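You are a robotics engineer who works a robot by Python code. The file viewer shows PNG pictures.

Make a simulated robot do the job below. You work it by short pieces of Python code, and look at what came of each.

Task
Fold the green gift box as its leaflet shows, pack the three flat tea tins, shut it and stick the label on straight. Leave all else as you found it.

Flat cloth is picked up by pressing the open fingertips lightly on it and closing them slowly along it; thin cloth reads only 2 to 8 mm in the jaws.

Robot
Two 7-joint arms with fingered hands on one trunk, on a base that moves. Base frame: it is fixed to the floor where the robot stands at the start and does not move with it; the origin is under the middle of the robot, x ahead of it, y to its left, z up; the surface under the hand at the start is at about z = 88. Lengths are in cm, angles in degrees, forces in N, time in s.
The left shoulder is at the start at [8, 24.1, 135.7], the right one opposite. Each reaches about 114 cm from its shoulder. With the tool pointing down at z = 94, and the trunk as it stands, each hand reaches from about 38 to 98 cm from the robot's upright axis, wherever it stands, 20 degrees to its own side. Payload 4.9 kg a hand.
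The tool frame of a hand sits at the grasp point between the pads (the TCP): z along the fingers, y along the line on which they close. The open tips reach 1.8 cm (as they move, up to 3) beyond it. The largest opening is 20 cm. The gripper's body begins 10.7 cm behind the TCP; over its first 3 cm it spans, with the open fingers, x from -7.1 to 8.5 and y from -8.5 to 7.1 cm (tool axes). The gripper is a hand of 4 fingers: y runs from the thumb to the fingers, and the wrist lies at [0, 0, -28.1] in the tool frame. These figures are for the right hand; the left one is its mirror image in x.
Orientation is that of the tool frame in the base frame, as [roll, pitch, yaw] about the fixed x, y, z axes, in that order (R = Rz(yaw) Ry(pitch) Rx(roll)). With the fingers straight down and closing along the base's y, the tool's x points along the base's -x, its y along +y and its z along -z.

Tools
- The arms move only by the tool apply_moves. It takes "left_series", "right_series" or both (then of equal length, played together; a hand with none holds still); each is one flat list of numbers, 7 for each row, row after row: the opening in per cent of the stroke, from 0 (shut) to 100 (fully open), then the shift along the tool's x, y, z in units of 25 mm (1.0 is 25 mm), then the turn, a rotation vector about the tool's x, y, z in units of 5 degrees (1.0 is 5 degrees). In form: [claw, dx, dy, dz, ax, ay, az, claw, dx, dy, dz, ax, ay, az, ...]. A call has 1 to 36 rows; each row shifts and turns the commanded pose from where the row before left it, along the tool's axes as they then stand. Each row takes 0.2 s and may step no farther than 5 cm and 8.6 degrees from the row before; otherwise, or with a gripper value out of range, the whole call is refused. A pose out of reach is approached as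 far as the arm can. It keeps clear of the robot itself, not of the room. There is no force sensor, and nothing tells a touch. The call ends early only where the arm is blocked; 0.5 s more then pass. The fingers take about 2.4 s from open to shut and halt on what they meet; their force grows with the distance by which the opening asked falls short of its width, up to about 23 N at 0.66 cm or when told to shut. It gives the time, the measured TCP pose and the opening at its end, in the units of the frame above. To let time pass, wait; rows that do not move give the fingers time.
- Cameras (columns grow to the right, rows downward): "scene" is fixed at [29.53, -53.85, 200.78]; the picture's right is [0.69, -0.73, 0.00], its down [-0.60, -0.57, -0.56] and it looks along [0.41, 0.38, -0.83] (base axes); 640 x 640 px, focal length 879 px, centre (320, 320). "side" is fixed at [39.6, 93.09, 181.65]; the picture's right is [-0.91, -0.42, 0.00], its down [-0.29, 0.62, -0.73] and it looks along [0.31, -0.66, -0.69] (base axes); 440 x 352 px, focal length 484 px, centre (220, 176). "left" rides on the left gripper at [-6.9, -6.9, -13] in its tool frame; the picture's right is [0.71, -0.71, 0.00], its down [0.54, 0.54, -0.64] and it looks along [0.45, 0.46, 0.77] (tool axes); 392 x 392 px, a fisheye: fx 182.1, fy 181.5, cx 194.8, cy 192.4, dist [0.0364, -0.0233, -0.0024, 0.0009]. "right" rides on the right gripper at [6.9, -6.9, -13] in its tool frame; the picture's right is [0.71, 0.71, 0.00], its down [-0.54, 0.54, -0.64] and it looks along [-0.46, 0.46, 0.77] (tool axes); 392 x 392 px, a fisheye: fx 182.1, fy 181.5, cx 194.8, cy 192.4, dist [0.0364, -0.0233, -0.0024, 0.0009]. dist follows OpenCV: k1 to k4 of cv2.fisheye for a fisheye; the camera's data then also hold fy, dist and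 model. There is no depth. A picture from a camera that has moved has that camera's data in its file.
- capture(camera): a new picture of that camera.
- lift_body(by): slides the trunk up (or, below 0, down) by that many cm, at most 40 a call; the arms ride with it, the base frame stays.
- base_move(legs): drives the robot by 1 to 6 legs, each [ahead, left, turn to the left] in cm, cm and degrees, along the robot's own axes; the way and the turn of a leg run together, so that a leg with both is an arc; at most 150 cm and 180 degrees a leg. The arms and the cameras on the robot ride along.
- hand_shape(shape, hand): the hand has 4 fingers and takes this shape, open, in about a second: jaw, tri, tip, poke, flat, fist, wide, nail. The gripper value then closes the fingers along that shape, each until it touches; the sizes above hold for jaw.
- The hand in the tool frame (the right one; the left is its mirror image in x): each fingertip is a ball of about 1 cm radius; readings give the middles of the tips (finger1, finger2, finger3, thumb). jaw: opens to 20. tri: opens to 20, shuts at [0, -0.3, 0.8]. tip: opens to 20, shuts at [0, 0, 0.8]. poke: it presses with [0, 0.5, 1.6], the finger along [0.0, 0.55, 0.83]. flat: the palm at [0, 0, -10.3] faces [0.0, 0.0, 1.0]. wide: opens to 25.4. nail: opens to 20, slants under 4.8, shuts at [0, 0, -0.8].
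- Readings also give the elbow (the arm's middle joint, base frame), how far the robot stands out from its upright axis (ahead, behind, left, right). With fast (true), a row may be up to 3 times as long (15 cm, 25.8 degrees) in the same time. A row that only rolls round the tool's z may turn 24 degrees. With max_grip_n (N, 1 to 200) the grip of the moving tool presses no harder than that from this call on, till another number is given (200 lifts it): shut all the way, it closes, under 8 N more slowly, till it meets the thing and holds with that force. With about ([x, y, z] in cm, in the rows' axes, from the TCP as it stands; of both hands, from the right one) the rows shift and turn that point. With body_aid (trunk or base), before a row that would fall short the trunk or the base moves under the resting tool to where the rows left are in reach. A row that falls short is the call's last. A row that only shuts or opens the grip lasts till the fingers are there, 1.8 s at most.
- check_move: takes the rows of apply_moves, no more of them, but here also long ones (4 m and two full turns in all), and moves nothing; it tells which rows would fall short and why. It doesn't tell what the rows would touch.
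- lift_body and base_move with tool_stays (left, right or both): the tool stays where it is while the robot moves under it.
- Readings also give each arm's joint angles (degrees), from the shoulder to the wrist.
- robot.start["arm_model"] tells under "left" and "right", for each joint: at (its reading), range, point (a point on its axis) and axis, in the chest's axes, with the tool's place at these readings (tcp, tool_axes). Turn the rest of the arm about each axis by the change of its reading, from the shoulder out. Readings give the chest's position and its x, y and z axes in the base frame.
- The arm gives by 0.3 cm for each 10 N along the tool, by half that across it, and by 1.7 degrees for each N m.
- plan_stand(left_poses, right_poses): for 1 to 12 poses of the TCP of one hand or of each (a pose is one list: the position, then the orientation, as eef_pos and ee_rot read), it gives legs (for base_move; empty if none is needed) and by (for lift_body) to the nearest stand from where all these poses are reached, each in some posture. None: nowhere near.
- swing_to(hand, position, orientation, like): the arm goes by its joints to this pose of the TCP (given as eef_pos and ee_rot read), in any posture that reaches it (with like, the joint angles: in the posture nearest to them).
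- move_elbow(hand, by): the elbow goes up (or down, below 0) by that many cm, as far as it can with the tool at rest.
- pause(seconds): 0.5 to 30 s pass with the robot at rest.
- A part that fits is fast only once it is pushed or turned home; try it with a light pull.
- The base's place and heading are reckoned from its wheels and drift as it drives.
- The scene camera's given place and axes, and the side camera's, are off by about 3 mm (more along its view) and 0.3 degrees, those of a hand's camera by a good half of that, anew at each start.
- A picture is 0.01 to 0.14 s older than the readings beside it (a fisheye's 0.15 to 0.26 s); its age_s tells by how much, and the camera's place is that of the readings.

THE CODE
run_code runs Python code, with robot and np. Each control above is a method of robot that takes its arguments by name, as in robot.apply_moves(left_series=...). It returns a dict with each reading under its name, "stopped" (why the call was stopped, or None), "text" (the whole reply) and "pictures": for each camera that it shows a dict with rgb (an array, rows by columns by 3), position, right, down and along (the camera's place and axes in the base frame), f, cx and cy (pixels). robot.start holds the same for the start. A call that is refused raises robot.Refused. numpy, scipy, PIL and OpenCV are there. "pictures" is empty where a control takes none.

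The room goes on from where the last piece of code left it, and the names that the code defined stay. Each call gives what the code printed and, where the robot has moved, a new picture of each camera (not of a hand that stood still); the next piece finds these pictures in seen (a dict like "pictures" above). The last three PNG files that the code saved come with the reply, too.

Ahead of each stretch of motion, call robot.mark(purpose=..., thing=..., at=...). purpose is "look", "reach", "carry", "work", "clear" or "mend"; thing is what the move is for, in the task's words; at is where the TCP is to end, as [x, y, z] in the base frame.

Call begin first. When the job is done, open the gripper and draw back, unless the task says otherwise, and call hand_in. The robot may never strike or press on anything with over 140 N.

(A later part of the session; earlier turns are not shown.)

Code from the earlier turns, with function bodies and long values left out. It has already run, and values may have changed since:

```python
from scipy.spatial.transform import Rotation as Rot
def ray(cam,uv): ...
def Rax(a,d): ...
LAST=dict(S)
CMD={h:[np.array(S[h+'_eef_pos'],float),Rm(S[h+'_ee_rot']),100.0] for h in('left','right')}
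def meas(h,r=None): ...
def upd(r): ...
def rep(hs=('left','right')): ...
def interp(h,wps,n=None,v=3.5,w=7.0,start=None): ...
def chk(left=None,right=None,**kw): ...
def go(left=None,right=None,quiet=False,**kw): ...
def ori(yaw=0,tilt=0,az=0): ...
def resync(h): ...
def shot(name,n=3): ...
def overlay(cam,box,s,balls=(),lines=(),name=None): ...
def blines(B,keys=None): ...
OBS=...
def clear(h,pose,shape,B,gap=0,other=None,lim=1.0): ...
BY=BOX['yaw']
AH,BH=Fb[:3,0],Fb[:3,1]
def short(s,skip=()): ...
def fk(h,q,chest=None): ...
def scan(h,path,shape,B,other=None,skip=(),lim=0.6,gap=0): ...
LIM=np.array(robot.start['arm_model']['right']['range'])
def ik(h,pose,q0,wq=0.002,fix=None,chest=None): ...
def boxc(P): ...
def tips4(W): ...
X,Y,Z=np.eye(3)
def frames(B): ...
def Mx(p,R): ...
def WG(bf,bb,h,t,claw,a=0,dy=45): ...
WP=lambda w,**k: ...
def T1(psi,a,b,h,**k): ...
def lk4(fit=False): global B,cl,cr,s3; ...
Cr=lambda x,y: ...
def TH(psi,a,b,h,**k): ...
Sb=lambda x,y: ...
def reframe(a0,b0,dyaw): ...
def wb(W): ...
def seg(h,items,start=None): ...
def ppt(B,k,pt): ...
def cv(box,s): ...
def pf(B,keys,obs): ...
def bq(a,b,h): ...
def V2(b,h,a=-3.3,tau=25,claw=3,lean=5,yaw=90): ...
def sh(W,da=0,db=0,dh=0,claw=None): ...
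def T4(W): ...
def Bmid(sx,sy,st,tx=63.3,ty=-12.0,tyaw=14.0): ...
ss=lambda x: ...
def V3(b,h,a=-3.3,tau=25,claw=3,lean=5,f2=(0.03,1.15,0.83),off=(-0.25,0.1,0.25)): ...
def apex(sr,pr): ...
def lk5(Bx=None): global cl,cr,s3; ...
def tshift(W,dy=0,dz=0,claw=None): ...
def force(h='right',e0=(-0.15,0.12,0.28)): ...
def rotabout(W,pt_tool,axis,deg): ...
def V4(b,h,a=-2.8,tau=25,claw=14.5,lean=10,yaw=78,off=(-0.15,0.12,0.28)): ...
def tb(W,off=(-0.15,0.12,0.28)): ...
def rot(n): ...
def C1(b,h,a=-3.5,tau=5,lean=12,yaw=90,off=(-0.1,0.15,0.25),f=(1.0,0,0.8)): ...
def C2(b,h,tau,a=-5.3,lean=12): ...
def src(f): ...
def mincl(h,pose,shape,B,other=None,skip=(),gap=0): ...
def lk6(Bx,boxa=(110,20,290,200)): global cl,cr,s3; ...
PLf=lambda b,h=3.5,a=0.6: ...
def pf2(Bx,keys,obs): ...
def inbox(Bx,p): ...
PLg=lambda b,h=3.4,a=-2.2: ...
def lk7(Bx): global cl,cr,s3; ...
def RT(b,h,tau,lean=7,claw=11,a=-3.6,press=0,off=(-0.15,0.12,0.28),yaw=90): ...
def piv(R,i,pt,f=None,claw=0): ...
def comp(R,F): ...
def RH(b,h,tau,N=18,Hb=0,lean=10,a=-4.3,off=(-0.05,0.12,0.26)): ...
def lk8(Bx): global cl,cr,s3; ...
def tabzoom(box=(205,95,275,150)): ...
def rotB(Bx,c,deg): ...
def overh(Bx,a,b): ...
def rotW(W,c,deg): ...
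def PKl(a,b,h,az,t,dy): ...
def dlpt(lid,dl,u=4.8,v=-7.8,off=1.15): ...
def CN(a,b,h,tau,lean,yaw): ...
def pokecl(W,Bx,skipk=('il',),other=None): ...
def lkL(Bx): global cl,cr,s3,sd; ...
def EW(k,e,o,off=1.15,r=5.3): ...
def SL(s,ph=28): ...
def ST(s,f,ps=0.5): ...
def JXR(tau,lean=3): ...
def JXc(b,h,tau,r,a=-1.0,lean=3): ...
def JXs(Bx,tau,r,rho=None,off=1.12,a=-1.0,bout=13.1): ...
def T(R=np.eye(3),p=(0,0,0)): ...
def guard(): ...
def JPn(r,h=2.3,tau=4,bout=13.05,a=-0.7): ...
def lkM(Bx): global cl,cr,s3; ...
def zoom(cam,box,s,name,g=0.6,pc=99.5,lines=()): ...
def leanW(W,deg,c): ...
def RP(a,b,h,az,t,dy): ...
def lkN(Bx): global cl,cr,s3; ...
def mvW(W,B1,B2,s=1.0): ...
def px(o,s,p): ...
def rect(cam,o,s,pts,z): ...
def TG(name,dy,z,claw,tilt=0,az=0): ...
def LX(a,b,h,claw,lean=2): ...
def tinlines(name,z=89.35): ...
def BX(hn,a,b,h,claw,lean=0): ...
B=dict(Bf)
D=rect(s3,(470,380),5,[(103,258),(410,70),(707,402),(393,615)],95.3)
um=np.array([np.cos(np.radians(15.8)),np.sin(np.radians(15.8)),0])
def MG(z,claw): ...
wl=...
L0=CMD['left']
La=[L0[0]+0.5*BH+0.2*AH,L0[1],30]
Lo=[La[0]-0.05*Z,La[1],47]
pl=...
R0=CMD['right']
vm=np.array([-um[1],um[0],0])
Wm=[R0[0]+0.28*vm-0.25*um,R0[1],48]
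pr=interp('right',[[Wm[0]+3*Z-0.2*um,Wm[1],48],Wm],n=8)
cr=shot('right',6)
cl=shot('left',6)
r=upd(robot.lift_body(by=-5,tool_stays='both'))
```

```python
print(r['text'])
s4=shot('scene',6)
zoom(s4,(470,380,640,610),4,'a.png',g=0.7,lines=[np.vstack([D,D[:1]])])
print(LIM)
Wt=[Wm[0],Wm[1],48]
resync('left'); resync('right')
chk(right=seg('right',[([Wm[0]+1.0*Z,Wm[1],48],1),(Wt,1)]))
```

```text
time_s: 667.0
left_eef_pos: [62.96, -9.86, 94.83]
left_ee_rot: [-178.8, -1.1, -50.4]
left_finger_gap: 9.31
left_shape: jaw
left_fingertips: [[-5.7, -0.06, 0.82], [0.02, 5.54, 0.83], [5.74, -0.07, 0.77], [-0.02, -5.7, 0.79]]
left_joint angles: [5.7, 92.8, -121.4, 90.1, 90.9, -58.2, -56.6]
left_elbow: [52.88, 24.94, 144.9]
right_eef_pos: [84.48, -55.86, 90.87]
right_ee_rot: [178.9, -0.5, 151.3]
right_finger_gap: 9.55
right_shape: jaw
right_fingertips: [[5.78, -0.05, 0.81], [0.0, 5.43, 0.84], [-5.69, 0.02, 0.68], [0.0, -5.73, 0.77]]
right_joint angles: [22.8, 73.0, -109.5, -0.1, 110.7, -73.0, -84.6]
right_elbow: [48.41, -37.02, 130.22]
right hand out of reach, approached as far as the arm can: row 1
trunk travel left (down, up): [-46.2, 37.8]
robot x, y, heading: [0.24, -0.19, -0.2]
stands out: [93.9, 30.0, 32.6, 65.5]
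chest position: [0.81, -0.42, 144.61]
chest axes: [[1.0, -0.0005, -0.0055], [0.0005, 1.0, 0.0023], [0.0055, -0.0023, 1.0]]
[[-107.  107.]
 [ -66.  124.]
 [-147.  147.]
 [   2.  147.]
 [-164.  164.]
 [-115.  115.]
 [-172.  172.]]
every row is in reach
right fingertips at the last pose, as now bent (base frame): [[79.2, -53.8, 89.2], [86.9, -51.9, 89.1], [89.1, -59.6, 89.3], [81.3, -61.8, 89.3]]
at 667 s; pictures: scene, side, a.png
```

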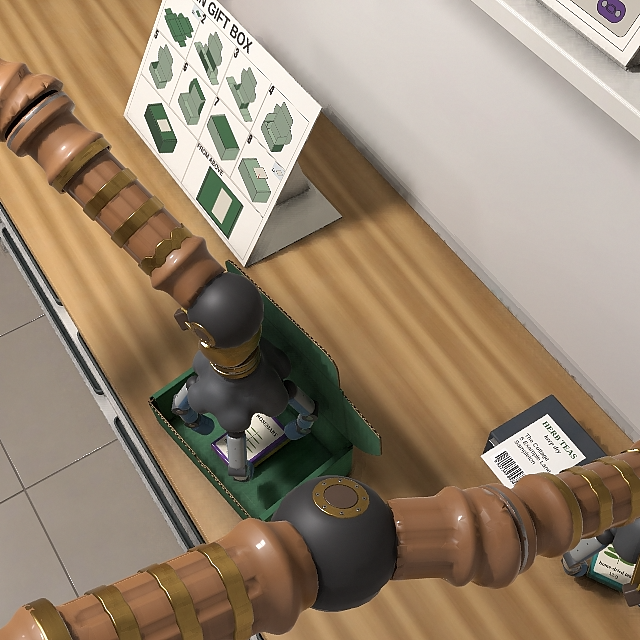

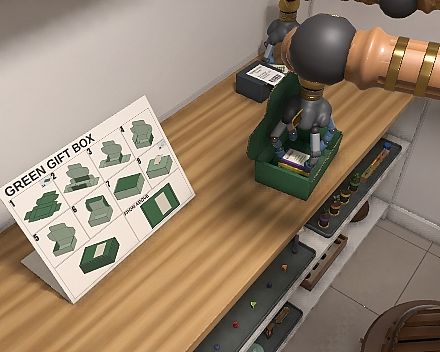

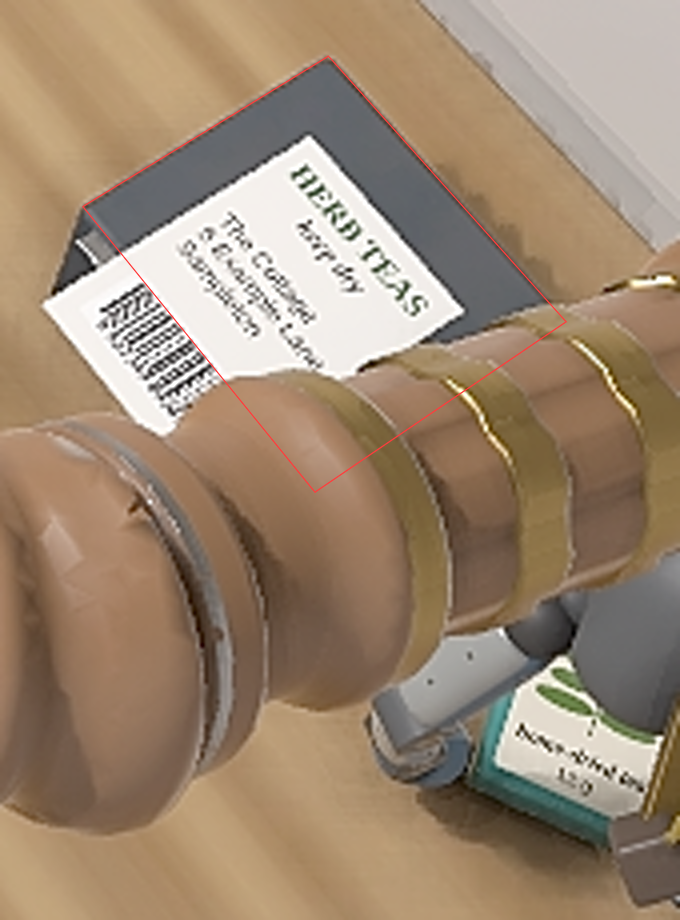

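```python
import re,ast
def cmdfix(h):
    r=robot.check_move(**{h+'_series':[CMD[h][2],0,0,0,0,0,0]})
    m=re.search(h+r' fingertips at the last pose.*?: (\[\[.*?\]\])',r['text']); P=np.array(ast.literal_eval(m.group(1)))
    Tt=np.array(LAST[h+'_fingertips']); 
    Rr,_=Rot.align_vectors(P-P.mean(0),Tt-Tt.mean(0)); Rm=Rr.as_matrix(); p=P.mean(0)-Rm@Tt.mean(0)
    pm,Rme=meas(h); print(h,'cmd',p.round(2),'meas',pm.round(2),'rot diff',np.degrees(Rot.from_matrix(Rm@Rme.T).as_rotvec()).round(2), r['text'].split('\n')[0])
    return p,Rm
for h in ('left','right'): cmdfix(h)
print(pl[6][0],pl[7][0],pr[6][0],pr[5][0])
```

```text
left cmd [62.87 -9.82 94.83] meas [62.96 -9.86 94.83] rot diff [0.34 0.13 0.11] every row is in reach
right cmd [ 84.17 -56.18  90.93] meas [ 84.48 -55.86  90.87] rot diff [ 0.11  0.68 -1.18] every row is in reach
[63.03 -9.67 94.81] [62.69 -9.51 97.3 ] [ 84.45 -56.39  90.51] [ 84.36 -56.41  91.64]
at 667 s; pictures: scene, side
```

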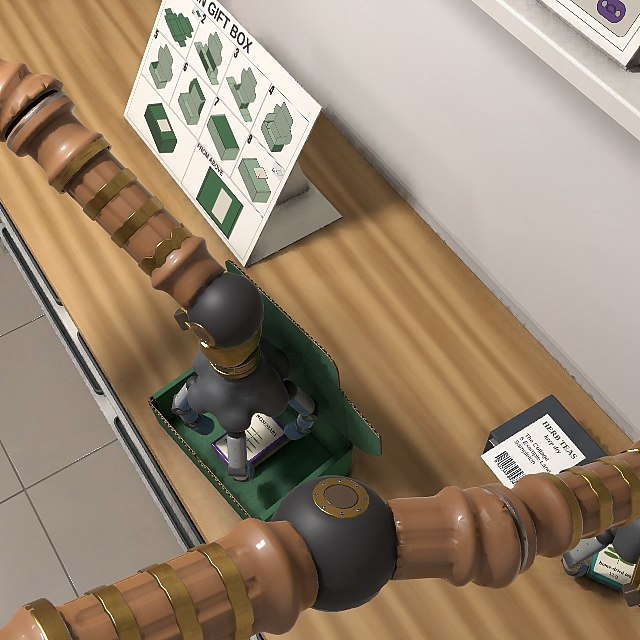

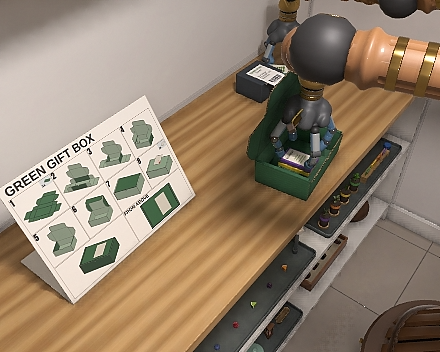

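```python
for h in ('left','right'):
    p_,R_=cmdfix(h); CMD[h][0]=p_; CMD[h][1]=R_
Wt=[np.array([84.2,-56.45,89.9]),Wm[1],48]
pr=seg('right',[([Wt[0]+0.9*Z,Wm[1],48],1),(Wt,2)])
rr=chk(right=pr)
if 'every row' in rr['text']:
    r=go(right=pr)
    cr=shot('right',6); zoom(cr,(90,60,320,270),5,'c.png',g=0.8); print(r['text'][-420:])
```

```text
left cmd [62.87 -9.82 94.83] meas [62.96 -9.86 94.83] rot diff [0.34 0.13 0.11] every row is in reach
right cmd [ 84.17 -56.18  90.93] meas [ 84.48 -55.86  90.87] rot diff [ 0.11  0.68 -1.18] every row is in reach
every row is in reach
right fingertips at the last pose, as now bent (base frame): [[79.1, -53.7, 89.0], [86.8, -51.6, 89.1], [89.2, -59.2, 89.2], [81.4, -61.6, 89.2]]
t 668.4 stopped None
right jaw p [ 84.4  -56.32  89.89] err [ 0.2   0.13 -0.01] rerr [-0.38 -0.48  0.7 ] gap 9.6 q [22.8, 72.5, -109.1, 0.0, 108.9, -71.8, -84.3] elb [48.42, -37.0, 129.84]
   tips tool [[5.56, 0.05, 0.8], [-0.1, 5.66, 0.8], [-5.69, 0.02, 0.68], [0.0, -5.73, 0.77]]
   tips base [[79.54, -53.63, 89.03], [87.2, -51.4, 89.08], [89.42, -59.02, 89.27], [81.67, -61.36, 89.13]]
 0.77]]
right_joint angles: [22.8, 72.5, -109.1, 0.0, 108.9, -71.8, -84.3]
right_elbow: [48.42, -37.0, 129.84]
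right joints allow a turn about the tool's z of: [250.0, -100.0]
trunk travel left (down, up): [-46.2, 37.8]
robot x, y, heading: [0.25, -0.19, -0.2]
stands out: [93.8, 30.0, 32.7, 65.9]
chest position: [0.98, -0.13, 144.47]
chest axes: [[1.0, -0.0002, -0.0056], [0.0002, 1.0, 0.0014], [0.0056, -0.0014, 1.0]]
at 668 s; pictures: scene, right, side, c.png
```

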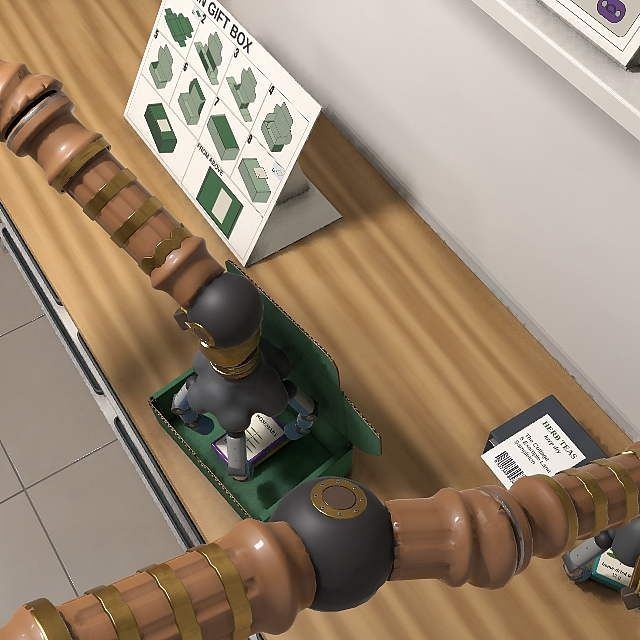

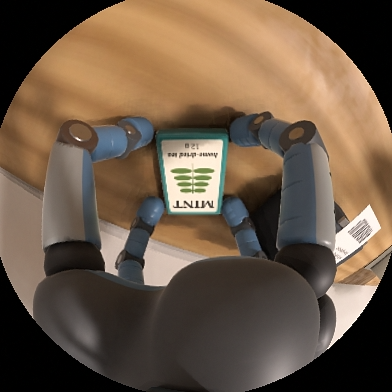

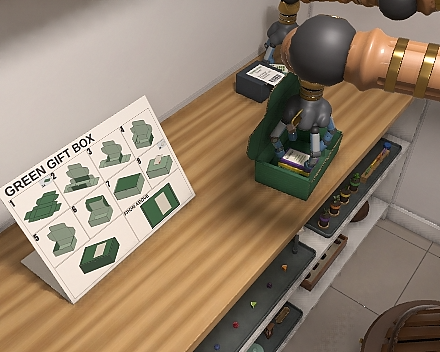

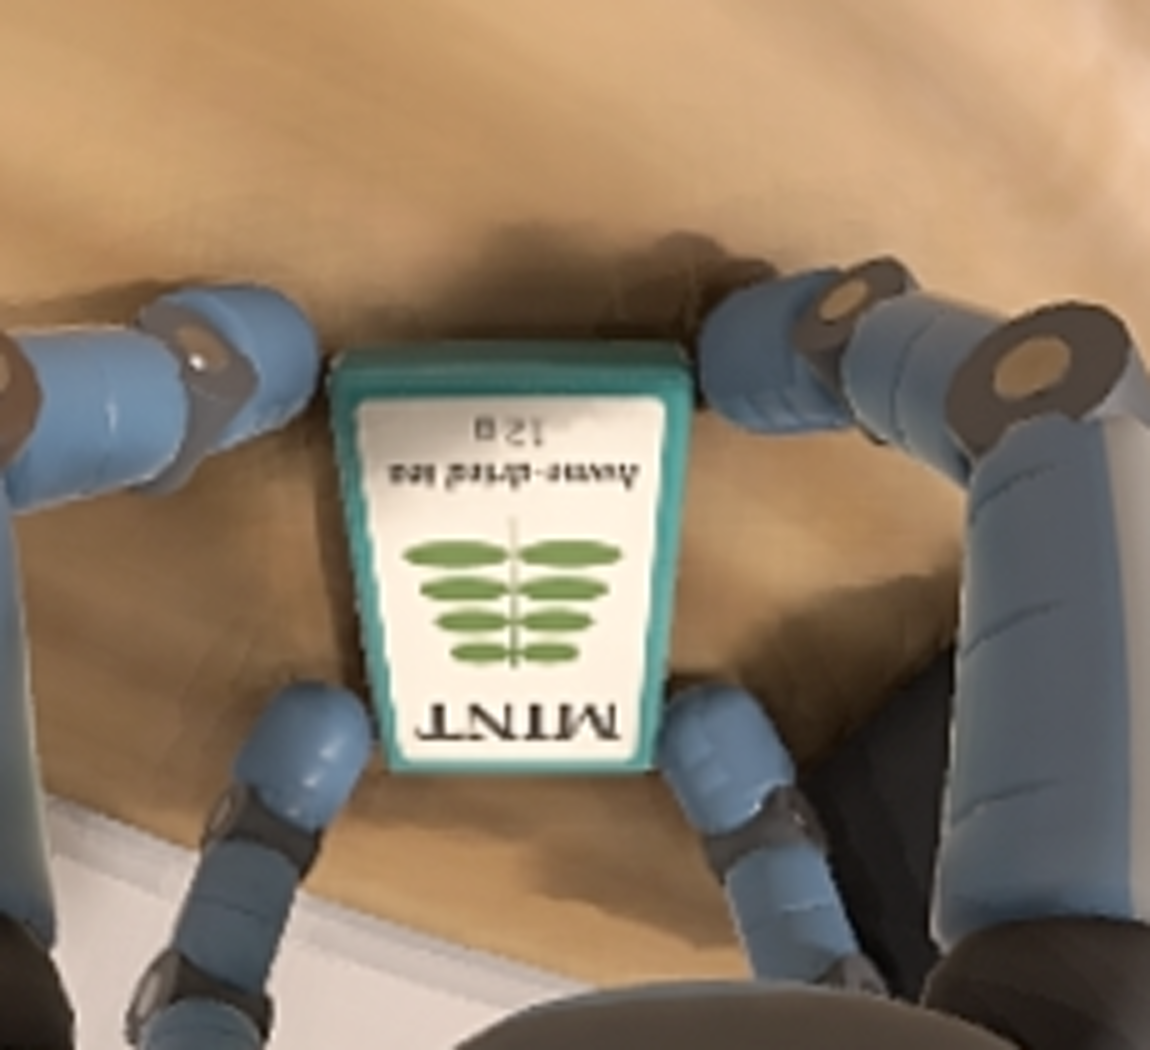

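```python
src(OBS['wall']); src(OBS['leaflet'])
cp=np.array(s4['position'])
for uv in ((470,0),(560,72),(640,136)):
    d=ray(s4,uv); out=[]
    for t in np.arange(40,140,0.5):
        P=cp+t*d; w=OBS['wall'](P[None])[0]
        if any(abs(w-k)<0.2 for k in (0,10,20,30)): out.append((round(w),P.round(0).tolist()))
    print(uv,out)
def LF(th,B_=None):
    """lid frame at absolute angle th from upright: hinge point, v, n"""
    Hh=bq(7.68+7.33*np.cos(np.radians(B['back'])),0,7.33); t=np.radians(th)
    return Hh,Z*np.cos(t)-AH*np.sin(t),-AH*np.cos(t)-Z*np.sin(t)
F=frames(B); print(boxc(F['lid'][:3,3]),boxc(LF(6)[0]),F['lid'][:3,0],LF(6.1)[1])
def LR(hn,fw,out):
    s=1 if hn=='left' else -1
    return Rax(BH,-fw)@Rax(AH,-s*out)@ori(BY+(180 if hn=='left' else 0))
def LA(hn,th,phi,u,v,fw,out,r,off=1.1):
    """finger 1 on the outer face of the dust flap"""
    s=1 if hn=='left' else -1; Hh,ev,en=LF(th); p=np.radians(phi)
    du=s*BH*np.cos(p)+en*np.sin(p); no=s*BH*np.sin(p)-en*np.cos(p)
    A=Hh+s*10.8*BH+v*ev+u*du+off*no; R=LR(hn,fw,out)
    return [A-R@np.array([-s*r,0,0.8]),R,(r-1)*10]
def lidc(P,th):
    Hh,ev,en=LF(th); d=np.array(P)-Hh; return np.array([d@ev,d@en,d@BH]).round(2)
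for hn in ('left','right'):
    for th,phi,fw in ((6,0,-12),(12,45,-12),(6,97,-12),(30,97,8),(55,97,28)):
        W=LA(hn,th,phi,4.8,10.8,fw,10,5.6); Bx=dict(B,lid=th+90-B['back'],dl=phi,dr=phi,tuck=75)
        print(hn,th,phi,W[0].round(1),[lidc(p,th).tolist() for p in tips4(W)][1],clear(hn,W,'jaw',Bx,gap=9.2,lim=0.8))
```

```text
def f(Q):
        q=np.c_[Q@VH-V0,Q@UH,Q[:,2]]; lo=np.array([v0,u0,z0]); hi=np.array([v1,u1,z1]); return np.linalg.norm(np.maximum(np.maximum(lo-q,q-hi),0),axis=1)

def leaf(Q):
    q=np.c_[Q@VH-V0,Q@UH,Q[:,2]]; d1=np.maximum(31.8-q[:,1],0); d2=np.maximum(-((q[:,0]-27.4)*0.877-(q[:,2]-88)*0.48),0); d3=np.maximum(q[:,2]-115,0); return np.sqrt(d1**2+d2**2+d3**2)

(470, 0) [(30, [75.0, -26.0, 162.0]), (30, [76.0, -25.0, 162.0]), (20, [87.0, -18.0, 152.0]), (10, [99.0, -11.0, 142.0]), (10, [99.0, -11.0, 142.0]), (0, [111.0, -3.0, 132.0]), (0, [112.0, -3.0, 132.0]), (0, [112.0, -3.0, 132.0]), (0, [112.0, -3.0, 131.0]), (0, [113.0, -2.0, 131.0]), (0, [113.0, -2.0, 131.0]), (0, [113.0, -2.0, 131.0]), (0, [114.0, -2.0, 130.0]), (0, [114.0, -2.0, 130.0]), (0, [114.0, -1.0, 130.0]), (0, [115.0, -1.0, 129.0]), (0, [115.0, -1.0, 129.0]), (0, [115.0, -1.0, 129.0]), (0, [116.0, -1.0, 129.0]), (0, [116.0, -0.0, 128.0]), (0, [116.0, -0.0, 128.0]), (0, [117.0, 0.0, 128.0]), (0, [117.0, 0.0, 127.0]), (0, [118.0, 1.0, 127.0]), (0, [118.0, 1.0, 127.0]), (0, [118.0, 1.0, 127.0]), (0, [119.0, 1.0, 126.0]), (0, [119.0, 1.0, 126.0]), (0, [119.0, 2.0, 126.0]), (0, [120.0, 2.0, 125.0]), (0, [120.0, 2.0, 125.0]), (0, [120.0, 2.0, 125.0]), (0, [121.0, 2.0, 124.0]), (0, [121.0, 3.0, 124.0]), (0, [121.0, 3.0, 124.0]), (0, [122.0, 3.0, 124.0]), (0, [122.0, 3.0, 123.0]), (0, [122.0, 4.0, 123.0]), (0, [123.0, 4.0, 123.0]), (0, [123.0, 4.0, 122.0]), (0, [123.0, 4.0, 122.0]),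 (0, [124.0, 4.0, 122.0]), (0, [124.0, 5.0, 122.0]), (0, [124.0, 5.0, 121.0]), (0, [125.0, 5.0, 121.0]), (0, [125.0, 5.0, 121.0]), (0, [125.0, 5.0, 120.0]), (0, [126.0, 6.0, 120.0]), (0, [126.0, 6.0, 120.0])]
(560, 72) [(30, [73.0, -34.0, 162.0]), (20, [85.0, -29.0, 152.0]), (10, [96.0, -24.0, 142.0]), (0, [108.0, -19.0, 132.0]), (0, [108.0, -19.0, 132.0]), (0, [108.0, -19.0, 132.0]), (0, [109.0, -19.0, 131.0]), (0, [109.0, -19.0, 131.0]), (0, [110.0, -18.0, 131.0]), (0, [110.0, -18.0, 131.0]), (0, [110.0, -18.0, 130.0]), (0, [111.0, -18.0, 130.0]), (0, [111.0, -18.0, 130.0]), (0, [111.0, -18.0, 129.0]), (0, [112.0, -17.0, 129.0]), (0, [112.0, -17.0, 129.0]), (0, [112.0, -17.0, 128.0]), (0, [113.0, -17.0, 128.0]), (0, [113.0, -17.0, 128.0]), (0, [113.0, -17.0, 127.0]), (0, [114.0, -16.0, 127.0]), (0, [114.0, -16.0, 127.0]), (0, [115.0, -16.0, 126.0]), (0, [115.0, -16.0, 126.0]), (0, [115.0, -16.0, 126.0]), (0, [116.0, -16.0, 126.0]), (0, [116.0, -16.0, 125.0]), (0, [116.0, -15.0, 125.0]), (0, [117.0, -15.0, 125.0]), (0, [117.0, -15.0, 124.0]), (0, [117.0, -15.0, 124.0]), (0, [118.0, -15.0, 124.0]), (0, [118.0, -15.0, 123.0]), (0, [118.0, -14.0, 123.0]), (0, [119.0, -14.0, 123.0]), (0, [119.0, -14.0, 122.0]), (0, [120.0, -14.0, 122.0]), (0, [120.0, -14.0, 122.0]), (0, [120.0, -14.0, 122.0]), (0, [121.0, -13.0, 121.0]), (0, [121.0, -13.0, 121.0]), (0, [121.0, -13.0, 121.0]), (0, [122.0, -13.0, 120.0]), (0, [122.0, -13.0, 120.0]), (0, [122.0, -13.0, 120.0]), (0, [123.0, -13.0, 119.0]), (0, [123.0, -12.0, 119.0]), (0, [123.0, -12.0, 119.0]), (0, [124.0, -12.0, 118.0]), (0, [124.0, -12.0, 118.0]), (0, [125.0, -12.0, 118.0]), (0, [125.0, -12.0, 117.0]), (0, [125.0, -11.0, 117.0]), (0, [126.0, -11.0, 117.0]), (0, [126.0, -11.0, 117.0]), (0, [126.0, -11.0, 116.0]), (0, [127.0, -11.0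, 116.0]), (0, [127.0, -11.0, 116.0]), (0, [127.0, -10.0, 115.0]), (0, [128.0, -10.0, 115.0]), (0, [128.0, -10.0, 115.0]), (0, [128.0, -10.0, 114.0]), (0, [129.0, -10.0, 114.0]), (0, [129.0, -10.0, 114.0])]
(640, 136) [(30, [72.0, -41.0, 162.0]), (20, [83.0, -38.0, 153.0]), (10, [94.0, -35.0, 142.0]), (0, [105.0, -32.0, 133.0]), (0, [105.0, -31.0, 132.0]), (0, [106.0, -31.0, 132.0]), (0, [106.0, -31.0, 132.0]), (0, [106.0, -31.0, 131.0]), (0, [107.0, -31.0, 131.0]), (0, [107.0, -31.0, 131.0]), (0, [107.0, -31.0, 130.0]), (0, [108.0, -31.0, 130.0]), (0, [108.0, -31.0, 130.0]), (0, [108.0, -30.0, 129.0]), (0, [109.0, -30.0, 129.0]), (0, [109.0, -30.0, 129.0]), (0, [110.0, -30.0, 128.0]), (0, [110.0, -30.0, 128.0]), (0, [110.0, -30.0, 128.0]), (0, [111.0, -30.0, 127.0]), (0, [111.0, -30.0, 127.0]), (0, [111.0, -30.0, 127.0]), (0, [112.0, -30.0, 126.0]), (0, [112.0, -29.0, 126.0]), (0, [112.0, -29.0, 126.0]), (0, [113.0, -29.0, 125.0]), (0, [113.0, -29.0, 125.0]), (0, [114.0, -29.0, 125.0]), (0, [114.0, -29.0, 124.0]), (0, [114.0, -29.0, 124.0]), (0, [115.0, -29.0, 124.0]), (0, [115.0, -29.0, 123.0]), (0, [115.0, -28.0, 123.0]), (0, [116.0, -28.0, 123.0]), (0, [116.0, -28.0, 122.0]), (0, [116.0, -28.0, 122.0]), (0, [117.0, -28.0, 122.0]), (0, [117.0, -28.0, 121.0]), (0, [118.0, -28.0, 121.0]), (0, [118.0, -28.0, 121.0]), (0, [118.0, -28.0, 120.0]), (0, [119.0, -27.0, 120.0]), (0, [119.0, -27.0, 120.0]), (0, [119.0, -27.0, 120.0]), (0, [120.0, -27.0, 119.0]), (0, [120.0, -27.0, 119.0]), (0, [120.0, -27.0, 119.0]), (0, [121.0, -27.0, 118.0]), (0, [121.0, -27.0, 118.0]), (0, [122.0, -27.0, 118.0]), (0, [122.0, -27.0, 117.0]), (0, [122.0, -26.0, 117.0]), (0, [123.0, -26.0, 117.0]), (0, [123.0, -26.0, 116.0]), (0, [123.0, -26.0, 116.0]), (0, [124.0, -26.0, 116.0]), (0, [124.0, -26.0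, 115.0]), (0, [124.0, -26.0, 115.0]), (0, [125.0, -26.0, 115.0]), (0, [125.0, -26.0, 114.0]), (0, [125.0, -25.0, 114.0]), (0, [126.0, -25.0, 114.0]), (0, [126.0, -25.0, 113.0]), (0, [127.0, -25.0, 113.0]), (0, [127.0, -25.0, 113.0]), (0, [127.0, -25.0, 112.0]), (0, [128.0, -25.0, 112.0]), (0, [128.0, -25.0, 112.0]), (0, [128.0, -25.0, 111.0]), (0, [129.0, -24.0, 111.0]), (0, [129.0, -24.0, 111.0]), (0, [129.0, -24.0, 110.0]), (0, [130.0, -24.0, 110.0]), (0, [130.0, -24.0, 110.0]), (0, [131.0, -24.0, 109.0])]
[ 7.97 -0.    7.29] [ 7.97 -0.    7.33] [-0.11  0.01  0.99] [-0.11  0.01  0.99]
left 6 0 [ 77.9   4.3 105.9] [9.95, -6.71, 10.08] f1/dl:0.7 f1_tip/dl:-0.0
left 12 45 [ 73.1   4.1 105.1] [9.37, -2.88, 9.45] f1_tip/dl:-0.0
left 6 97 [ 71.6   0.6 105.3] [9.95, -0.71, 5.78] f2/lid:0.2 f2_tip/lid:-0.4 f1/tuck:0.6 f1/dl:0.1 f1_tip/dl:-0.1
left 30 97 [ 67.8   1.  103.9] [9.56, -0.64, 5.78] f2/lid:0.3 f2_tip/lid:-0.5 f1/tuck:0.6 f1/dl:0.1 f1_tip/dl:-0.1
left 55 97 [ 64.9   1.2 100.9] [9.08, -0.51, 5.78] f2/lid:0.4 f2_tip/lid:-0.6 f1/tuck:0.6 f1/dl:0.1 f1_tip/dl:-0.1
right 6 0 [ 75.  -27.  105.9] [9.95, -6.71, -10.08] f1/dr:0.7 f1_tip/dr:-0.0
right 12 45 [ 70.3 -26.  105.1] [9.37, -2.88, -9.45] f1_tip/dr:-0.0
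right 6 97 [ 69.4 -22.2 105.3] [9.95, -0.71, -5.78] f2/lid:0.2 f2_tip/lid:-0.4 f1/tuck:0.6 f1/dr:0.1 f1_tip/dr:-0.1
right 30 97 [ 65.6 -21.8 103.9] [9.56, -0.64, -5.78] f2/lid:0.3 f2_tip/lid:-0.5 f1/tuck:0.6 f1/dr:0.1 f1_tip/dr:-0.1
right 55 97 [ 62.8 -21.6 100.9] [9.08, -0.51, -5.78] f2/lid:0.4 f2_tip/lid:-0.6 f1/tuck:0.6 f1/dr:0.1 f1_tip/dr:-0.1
at 668 s; pictures: none, as the robot has not moved
```

```python
RR=6.2
Ls=LA('left',6,0,4.8,10.8,-12,10,RR); Lw=[Ls[0]+6.5*Z+2.5*AH+1.5*BH,Ls[1],Ls[2]]
L0=CMD['left']; L0[2]=47
wl=[BX('left',-0.9,1.0,10.5,47,3),[bq(-2.5,10,15),ori(BY+145),47],[bq(0,21,21),LR('left',0,5)@Rax(Z,18),50],[bq(9,22,26),LR('left',-6,10)@Rax(Z,6),52],Lw]
pl=interp('left',wl,v=3.8)
print(len(pl)); scan('left',pl,'jaw',B,lim=1.0,gap=None)
R0=CMD['right']; Rc=[R0[0],R0[1],30]
pr=seg('right',[(Rc,4)])+interp('right',[[R0[0]+np.array([-0.5,-0.4,2.5]),R0[1],30],[R0[0]+np.array([-4,-1.0,9]),ori(-31),30],[np.array([73,-50,101.5]),ori(-36),30]],start=Rc,v=2.2)
print(len(pr)); scan('right',pr,'jaw',B,lim=1.0,gap=8.3,skip=('table',))
chk(left=pl,right=pr)
```

```text
16
0 [62.6 -9.7 96.6] f3/lid:0.9 th/lid:0.9 body/lid:-0.3 body/tuck:-0.4
1 [62.3 -9.1 99.4] body/lid:0.8 body/tuck:-0.0
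2 [ 61.9  -7.2 100.8] body/tuck:0.1
3 [ 61.6  -3.8 101.8] body/tuck:0.3
4 [ 61.4  -0.4 102.9] body/tuck:0.5
5 [ 61.6   2.7 104.2] f3/lid:1.0
16
0 [ 84.2 -56.4  89.9] f2/dispenser:0.9
1 [ 84.2 -56.4  89.9] f2/dispenser:0.9
2 [ 84.2 -56.4  89.9] f2/dispenser:0.9
3 [ 84.2 -56.4  89.9] f2/dispenser:0.9
right hand would fall short: row 6, 7, 8, 9, 10, 11, 12, 13, 14, 15, 16 (row 6: joint 4 at its end (1 is at the shoulder); short by 2.0 cm and 0.0 degrees; another posture of the arm reaches the last pose; with body_aid the robot looks for a place from which the rows are in reach)
left fingertips at the last pose, as now bent (base frame): [[75.4, 6.0, 112.7], [80.6, 0.0, 112.5], [86.5, 5.0, 110.4], [81.3, 11.1, 110.5]]
right fingertips at the last pose, as now bent (base frame): [[68.3, -46.7, 100.4], [76.2, -45.4, 100.5], [77.5, -53.2, 100.6], [69.5, -54.7, 100.6]]
at 668 s; pictures: scene, side
```

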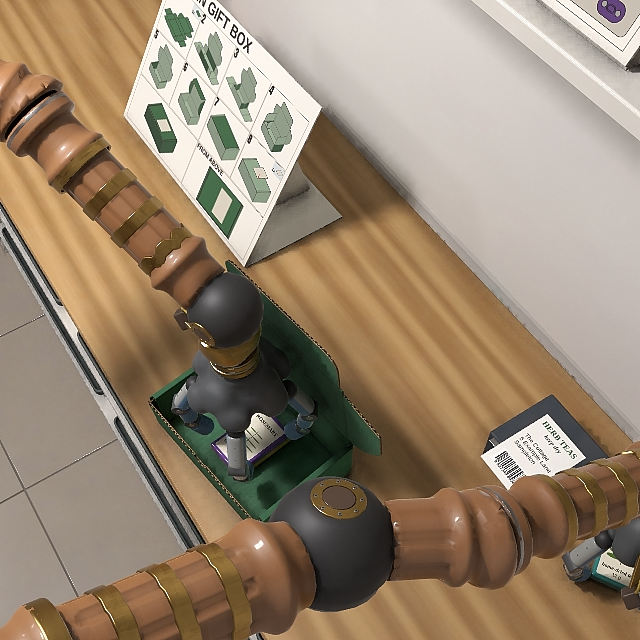

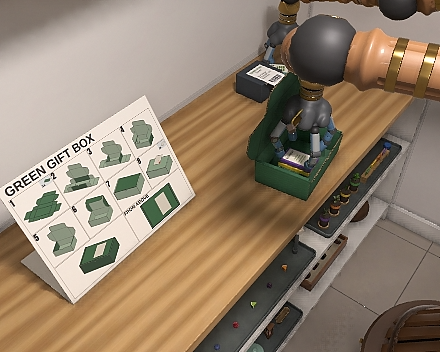

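```python
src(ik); 
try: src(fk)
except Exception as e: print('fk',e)
def arc(dz):
    S=np.array([8.7,-24.3,144.5]); Wp=R0[0]+28.1*Z; d=Wp-S; L=np.linalg.norm(d); hz=np.sqrt(L**2-(d[2]+dz)**2); hd=np.array([d[0],d[1],0]); hd/=np.linalg.norm(hd)
    return S+hd*hz+(d[2]+dz-28.1)*Z
for dz in (0,3,6,10): print(arc(dz).round(2))
pr=seg('right',[(Rc,4)])+[[arc(dz)-np.array([0,min(dz,3)*0.1,0]),R0[1],30] for dz in (0.4,1.2,2.5,4,5.5,7,8.4,9.4,10)]
scan('right',pr,'jaw',B,lim=1.0,gap=8.3,skip=('table',))
chk(left=pl,right=pr)
```

```text
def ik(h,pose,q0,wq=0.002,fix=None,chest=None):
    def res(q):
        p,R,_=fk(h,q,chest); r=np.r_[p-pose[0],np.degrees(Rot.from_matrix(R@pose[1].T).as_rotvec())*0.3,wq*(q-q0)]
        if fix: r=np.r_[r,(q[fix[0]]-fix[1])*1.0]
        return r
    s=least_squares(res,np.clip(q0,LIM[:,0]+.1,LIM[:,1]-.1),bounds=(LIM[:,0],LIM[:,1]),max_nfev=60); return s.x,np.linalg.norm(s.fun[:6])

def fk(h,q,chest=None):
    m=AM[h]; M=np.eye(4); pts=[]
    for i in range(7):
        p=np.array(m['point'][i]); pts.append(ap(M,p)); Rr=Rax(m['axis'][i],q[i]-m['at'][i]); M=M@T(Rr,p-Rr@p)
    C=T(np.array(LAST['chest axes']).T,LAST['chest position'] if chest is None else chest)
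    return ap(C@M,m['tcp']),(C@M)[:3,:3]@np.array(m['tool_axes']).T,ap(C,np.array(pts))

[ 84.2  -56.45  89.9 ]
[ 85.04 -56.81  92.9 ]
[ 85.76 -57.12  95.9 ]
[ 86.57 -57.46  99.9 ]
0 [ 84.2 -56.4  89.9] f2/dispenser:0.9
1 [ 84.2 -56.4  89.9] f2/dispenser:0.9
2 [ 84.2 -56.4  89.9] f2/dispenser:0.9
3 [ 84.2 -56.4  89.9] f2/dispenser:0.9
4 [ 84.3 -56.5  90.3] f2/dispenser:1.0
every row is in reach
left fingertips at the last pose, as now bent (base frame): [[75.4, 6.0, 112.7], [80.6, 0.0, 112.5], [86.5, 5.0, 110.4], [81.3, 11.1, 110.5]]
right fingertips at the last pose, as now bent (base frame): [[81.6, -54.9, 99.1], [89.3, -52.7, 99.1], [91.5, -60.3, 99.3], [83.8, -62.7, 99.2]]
at 668 s; pictures: scene, side
```

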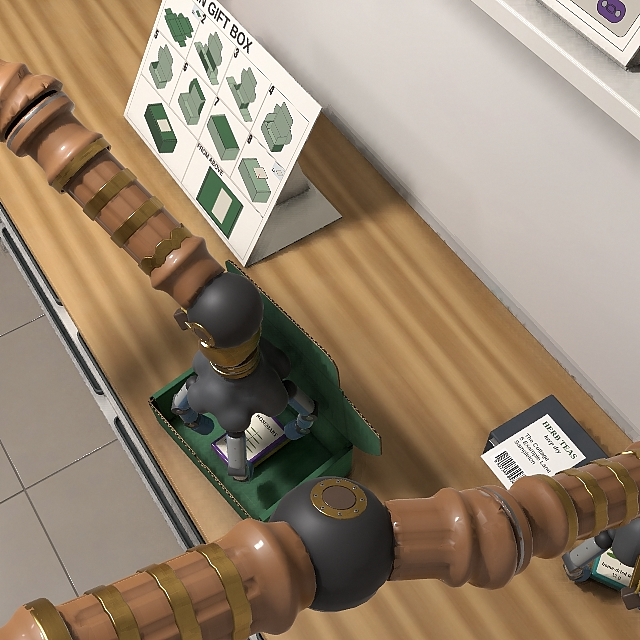

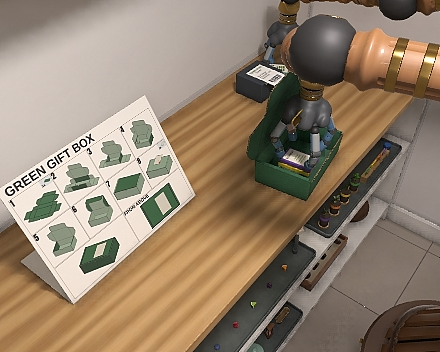

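```python
pr=seg('right',[(Rc,4)])+[[arc(dz)-np.array([0,min(dz,3)*0.1,0]),R0[1],30] for dz in (0.4,1.2,2.5,4,5.5,7,8.5,10,11.3,12.3,12.9,13)]
rr=chk(left=pl,right=pr)
if 'every row' in rr['text']:
    robot.mark(purpose='carry',thing='mint tin',at=pr[-1][0].round(1).tolist())
    r=go(left=pl,right=pr,max_grip_n=10)
    s3=shot('scene',6); cr=shot('right',6); zoom(cr,(90,60,320,270),4,'c.png',g=0.8)
    overlay(s3,(130,250,410,560),4,lines=blines(B),name='a.png')
```

```text
every row is in reach
left fingertips at the last pose, as now bent (base frame): [[75.4, 6.0, 112.7], [80.6, 0.0, 112.5], [86.5, 5.0, 110.4], [81.3, 11.1, 110.5]]
right fingertips at the last pose, as now bent (base frame): [[82.1, -55.0, 102.1], [89.8, -52.8, 102.1], [92.0, -60.4, 102.3], [84.2, -62.8, 102.3]]
t 672.1 stopped None
left jaw p [ 81.13   5.86 112.19] err [-0.03  0.35 -0.08] rerr [-0.23 -0.38 -0.36] gap 10.22 q [15.5, 97.0, -111.0, 57.1, 122.5, -80.9, -59.5] elb [52.14, 32.02, 147.91]
   tips tool [[-6.11, -0.05, 0.78], [0.03, 6.13, 0.81], [6.07, 0.11, 0.78], [-0.07, -6.06, 0.78]]
   tips base [[75.01, 6.39, 112.66], [80.59, -0.29, 112.47], [86.87, 5.03, 110.24], [81.28, 11.7, 110.4]]
right jaw p [ 87.64 -56.34 102.61] err [ 0.58  1.63 -0.29] rerr [-0.36 -0.04  2.2 ] gap 8.63 q [21.9, 81.4, -106.2, -0.3, 106.0, -80.9, -85.2] elb [50.12, -36.83, 136.3]
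   tips tool [[5.11, 0.08, 0.74], [0.25, 5.08, 0.77], [-5.12, -0.08, 0.68], [0.03, -5.21, 0.79]]
   tips base [[83.12, -53.95, 101.85], [89.72, -51.71, 101.81], [92.17, -58.74, 101.95], [85.25, -60.97, 101.85]]
at 672 s; pictures: scene, right, left, side, c.png, a.png
```

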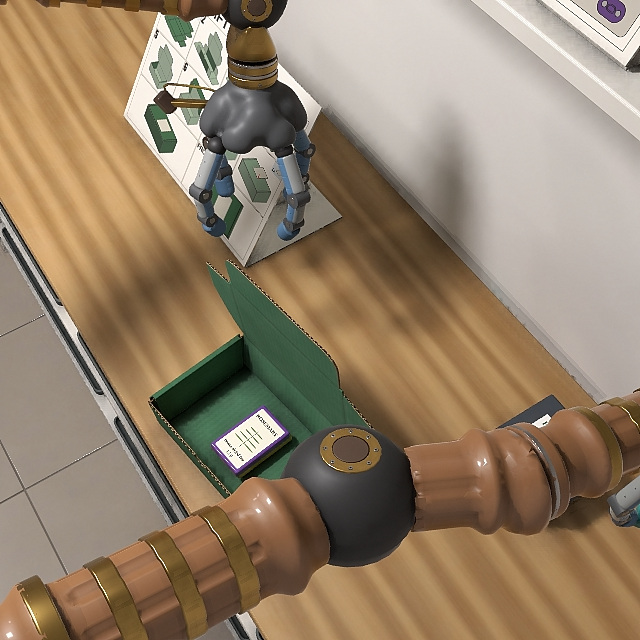

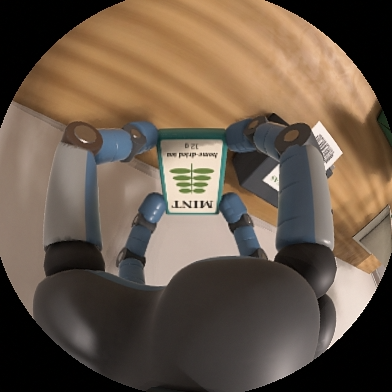

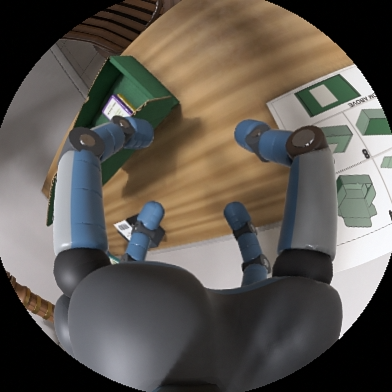

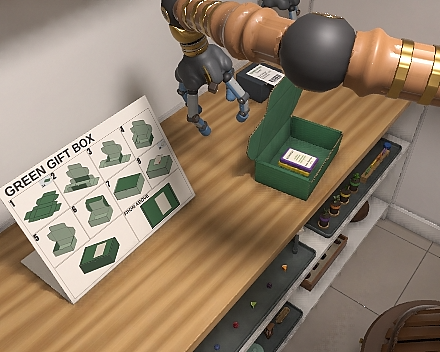

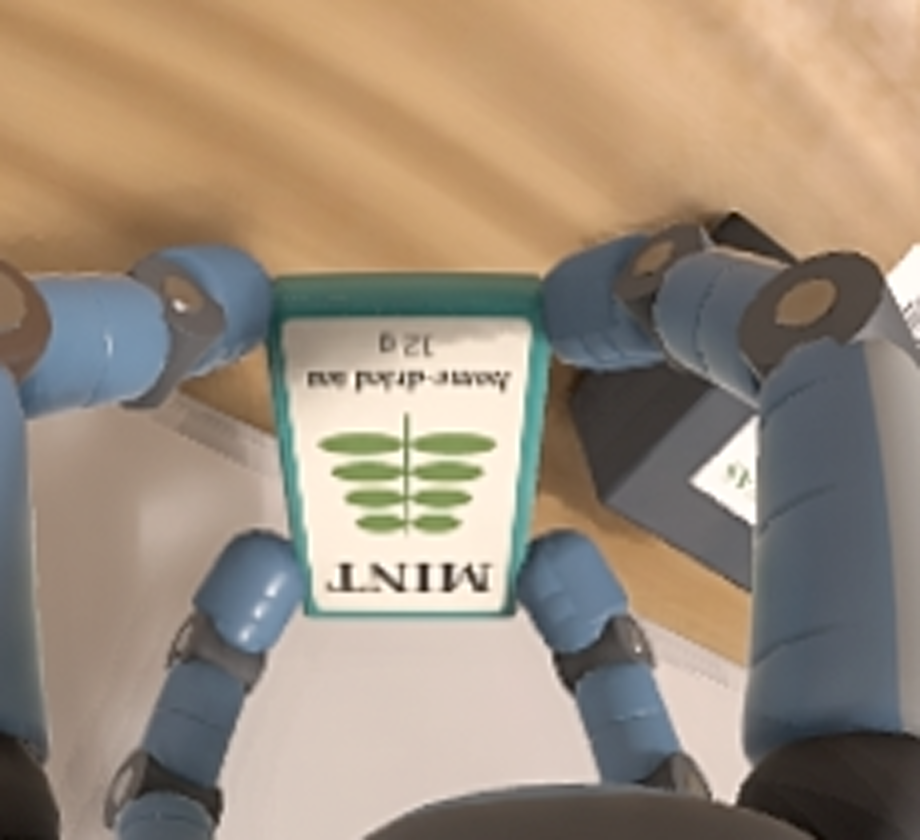

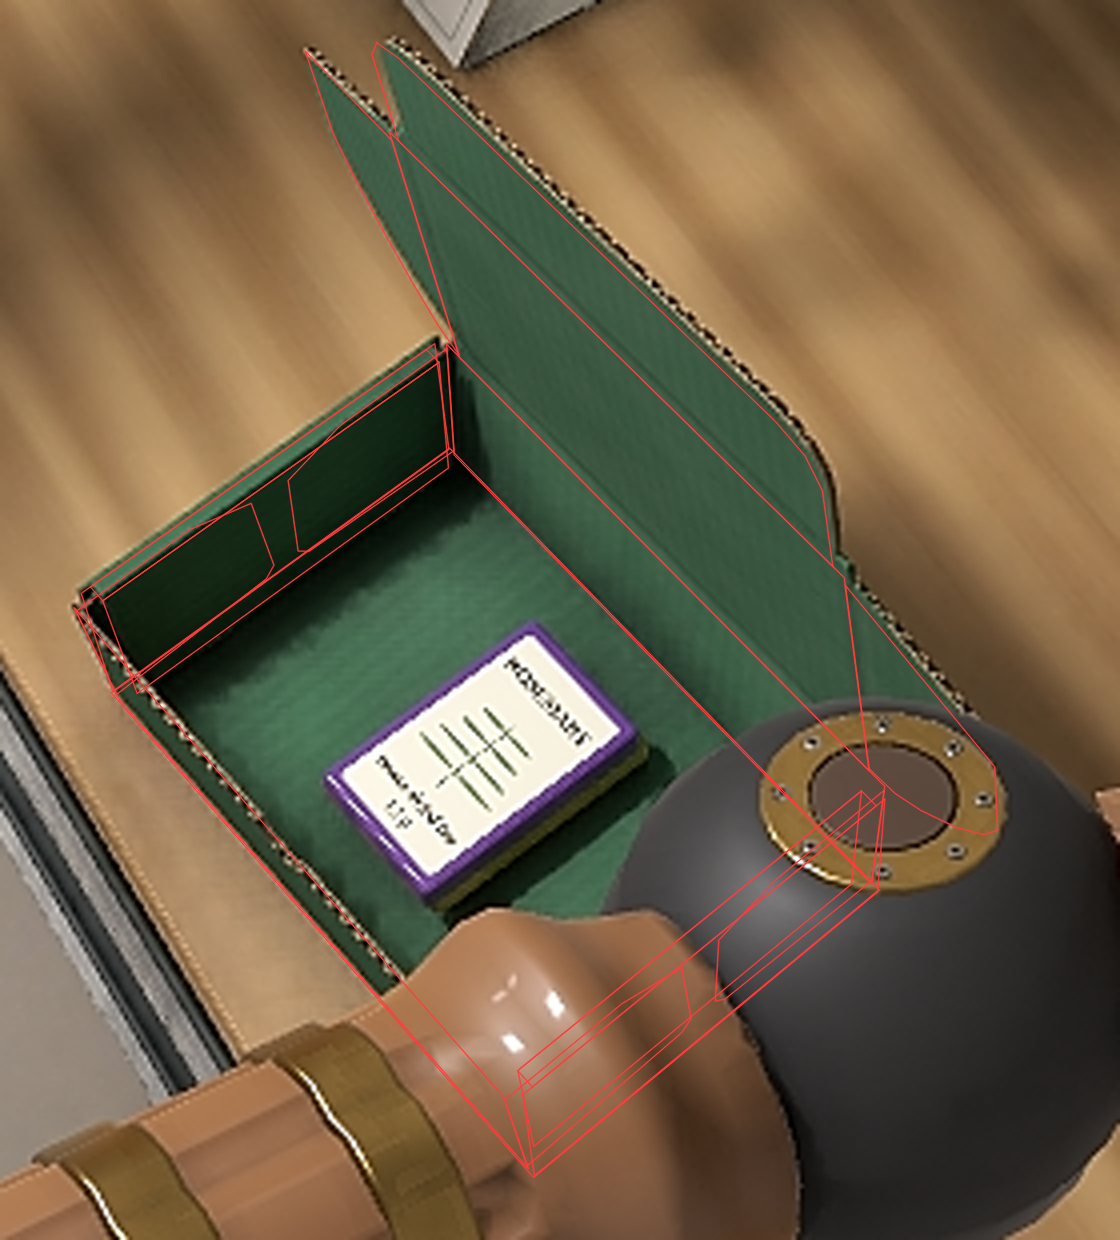

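```python
q0=np.array(LAST['right_joint angles'])
for tgt,yw,seed in ((np.array([62,-38,104.]),-42,[55,98,-118,100,88,-62,0]),(np.array([70,-50,104.]),-36,[50,92,-115,80,92,-68,-30]),(np.array([59,-28,103.]),-48,[48,98,-118,112,84,-62,20])):
    W=[tgt,ori(yw),30]; q1,e=ik('right',W,np.array(seed,float)); print(tgt,q1.round(0),round(e,2))
    for s in np.linspace(0,1,11):
        p,R,pts=fk('right',q0+(q1-q0)*s); tilt=np.degrees(np.arccos(-R[2,2]))
        print('  ',p.round(1),round(tilt,1),short(clear('right',[p,R,30],'jaw',B,gap=8.3,lim=3),()))
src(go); print(Rot.from_matrix(ori(-42)).as_euler('xyz',degrees=True))
```

```text
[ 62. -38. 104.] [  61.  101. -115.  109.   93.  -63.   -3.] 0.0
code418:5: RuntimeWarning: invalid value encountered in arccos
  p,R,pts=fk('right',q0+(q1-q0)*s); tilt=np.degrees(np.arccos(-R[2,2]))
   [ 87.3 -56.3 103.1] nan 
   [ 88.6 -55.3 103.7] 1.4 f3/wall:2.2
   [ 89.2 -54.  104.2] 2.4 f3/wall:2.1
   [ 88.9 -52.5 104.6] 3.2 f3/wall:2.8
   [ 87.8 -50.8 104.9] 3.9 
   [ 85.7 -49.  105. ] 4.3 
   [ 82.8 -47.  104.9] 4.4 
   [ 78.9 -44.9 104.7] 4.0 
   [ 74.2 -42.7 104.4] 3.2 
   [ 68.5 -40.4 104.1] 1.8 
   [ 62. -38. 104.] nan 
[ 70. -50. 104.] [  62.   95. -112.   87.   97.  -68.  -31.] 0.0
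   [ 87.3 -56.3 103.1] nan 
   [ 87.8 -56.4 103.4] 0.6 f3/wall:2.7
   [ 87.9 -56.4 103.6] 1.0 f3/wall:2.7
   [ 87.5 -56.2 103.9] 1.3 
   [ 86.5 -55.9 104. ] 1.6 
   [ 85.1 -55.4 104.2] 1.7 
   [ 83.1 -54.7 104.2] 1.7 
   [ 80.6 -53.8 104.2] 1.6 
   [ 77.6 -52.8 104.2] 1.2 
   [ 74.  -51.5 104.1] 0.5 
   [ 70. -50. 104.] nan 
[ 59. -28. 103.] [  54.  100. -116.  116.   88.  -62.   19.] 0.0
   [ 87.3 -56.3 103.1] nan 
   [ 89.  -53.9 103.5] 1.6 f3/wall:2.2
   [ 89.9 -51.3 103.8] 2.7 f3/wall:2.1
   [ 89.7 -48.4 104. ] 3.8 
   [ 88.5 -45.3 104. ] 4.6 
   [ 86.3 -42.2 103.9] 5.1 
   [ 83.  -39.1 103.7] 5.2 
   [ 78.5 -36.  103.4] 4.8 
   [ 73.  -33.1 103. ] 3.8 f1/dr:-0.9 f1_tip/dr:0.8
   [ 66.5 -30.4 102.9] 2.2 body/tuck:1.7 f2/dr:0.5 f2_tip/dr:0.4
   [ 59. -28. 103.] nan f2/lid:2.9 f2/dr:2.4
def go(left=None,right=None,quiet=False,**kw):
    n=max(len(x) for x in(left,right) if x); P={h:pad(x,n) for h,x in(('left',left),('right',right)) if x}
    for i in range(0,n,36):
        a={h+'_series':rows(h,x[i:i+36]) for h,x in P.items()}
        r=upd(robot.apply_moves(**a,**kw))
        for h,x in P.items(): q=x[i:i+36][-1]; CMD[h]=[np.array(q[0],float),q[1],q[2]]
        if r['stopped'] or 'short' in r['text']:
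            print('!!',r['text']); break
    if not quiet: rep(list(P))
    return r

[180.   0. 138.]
at 672 s; pictures: none, as the robot has not moved
```

```python
W=[np.array([70,-50,104.]),ori(-36),30]; q1,e=ik('right',W,np.array([50,92,-115,80,92,-68,-30.]))
robot.mark(purpose='carry',thing='mint tin',at=W[0].tolist())
r=upd(robot.swing_to(hand='right',position=W[0].tolist(),orientation=Rot.from_matrix(W[1]).as_euler('xyz',degrees=True).tolist(),like=q1.round(1).tolist()))
CMD['right']=[W[0],W[1],30]; rep(['right']); print(r['stopped']); cmdfix('right')
s3=shot('scene',6)
Pr=rect(s3,(130,250),4,[(533,632),(622,733),(432,875),(341,778)],90.9); print(boxc(Pr.mean(0)))
```

```text
t 676.8 stopped None
right jaw p [ 70.05 -49.98 103.91] err [ 0.05  0.02 -0.09] rerr [ 0.14  0.02 -0.  ] gap 8.63 q [63.1, 93.3, -108.4, 88.6, 93.9, -71.5, -29.6] elb [31.7, -62.3, 145.07]
   tips tool [[5.11, 0.08, 0.74], [0.25, 5.08, 0.77], [-5.12, -0.08, 0.68], [0.03, -5.21, 0.79]]
   tips base [[65.96, -46.91, 103.18], [72.83, -45.72, 103.15], [74.14, -53.05, 103.22], [66.96, -54.18, 103.11]]
None
right cmd [ 70.   -50.02 104.02] meas [ 70.05 -49.98 103.91] rot diff [ 0.41 -0.01 -0.25] every row is in reach
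[[67.47, -7.94], [66.8, -12.99], [58.59, -12.05], [58.95, -7.16]] c [ 62.95 -10.04  90.9 ] len [5.1  8.26 4.9  8.56] ang [-97.6 173.4  85.8  -5.2]
[-0.    0.04  2.8 ]
at 677 s; pictures: scene, right, side
```

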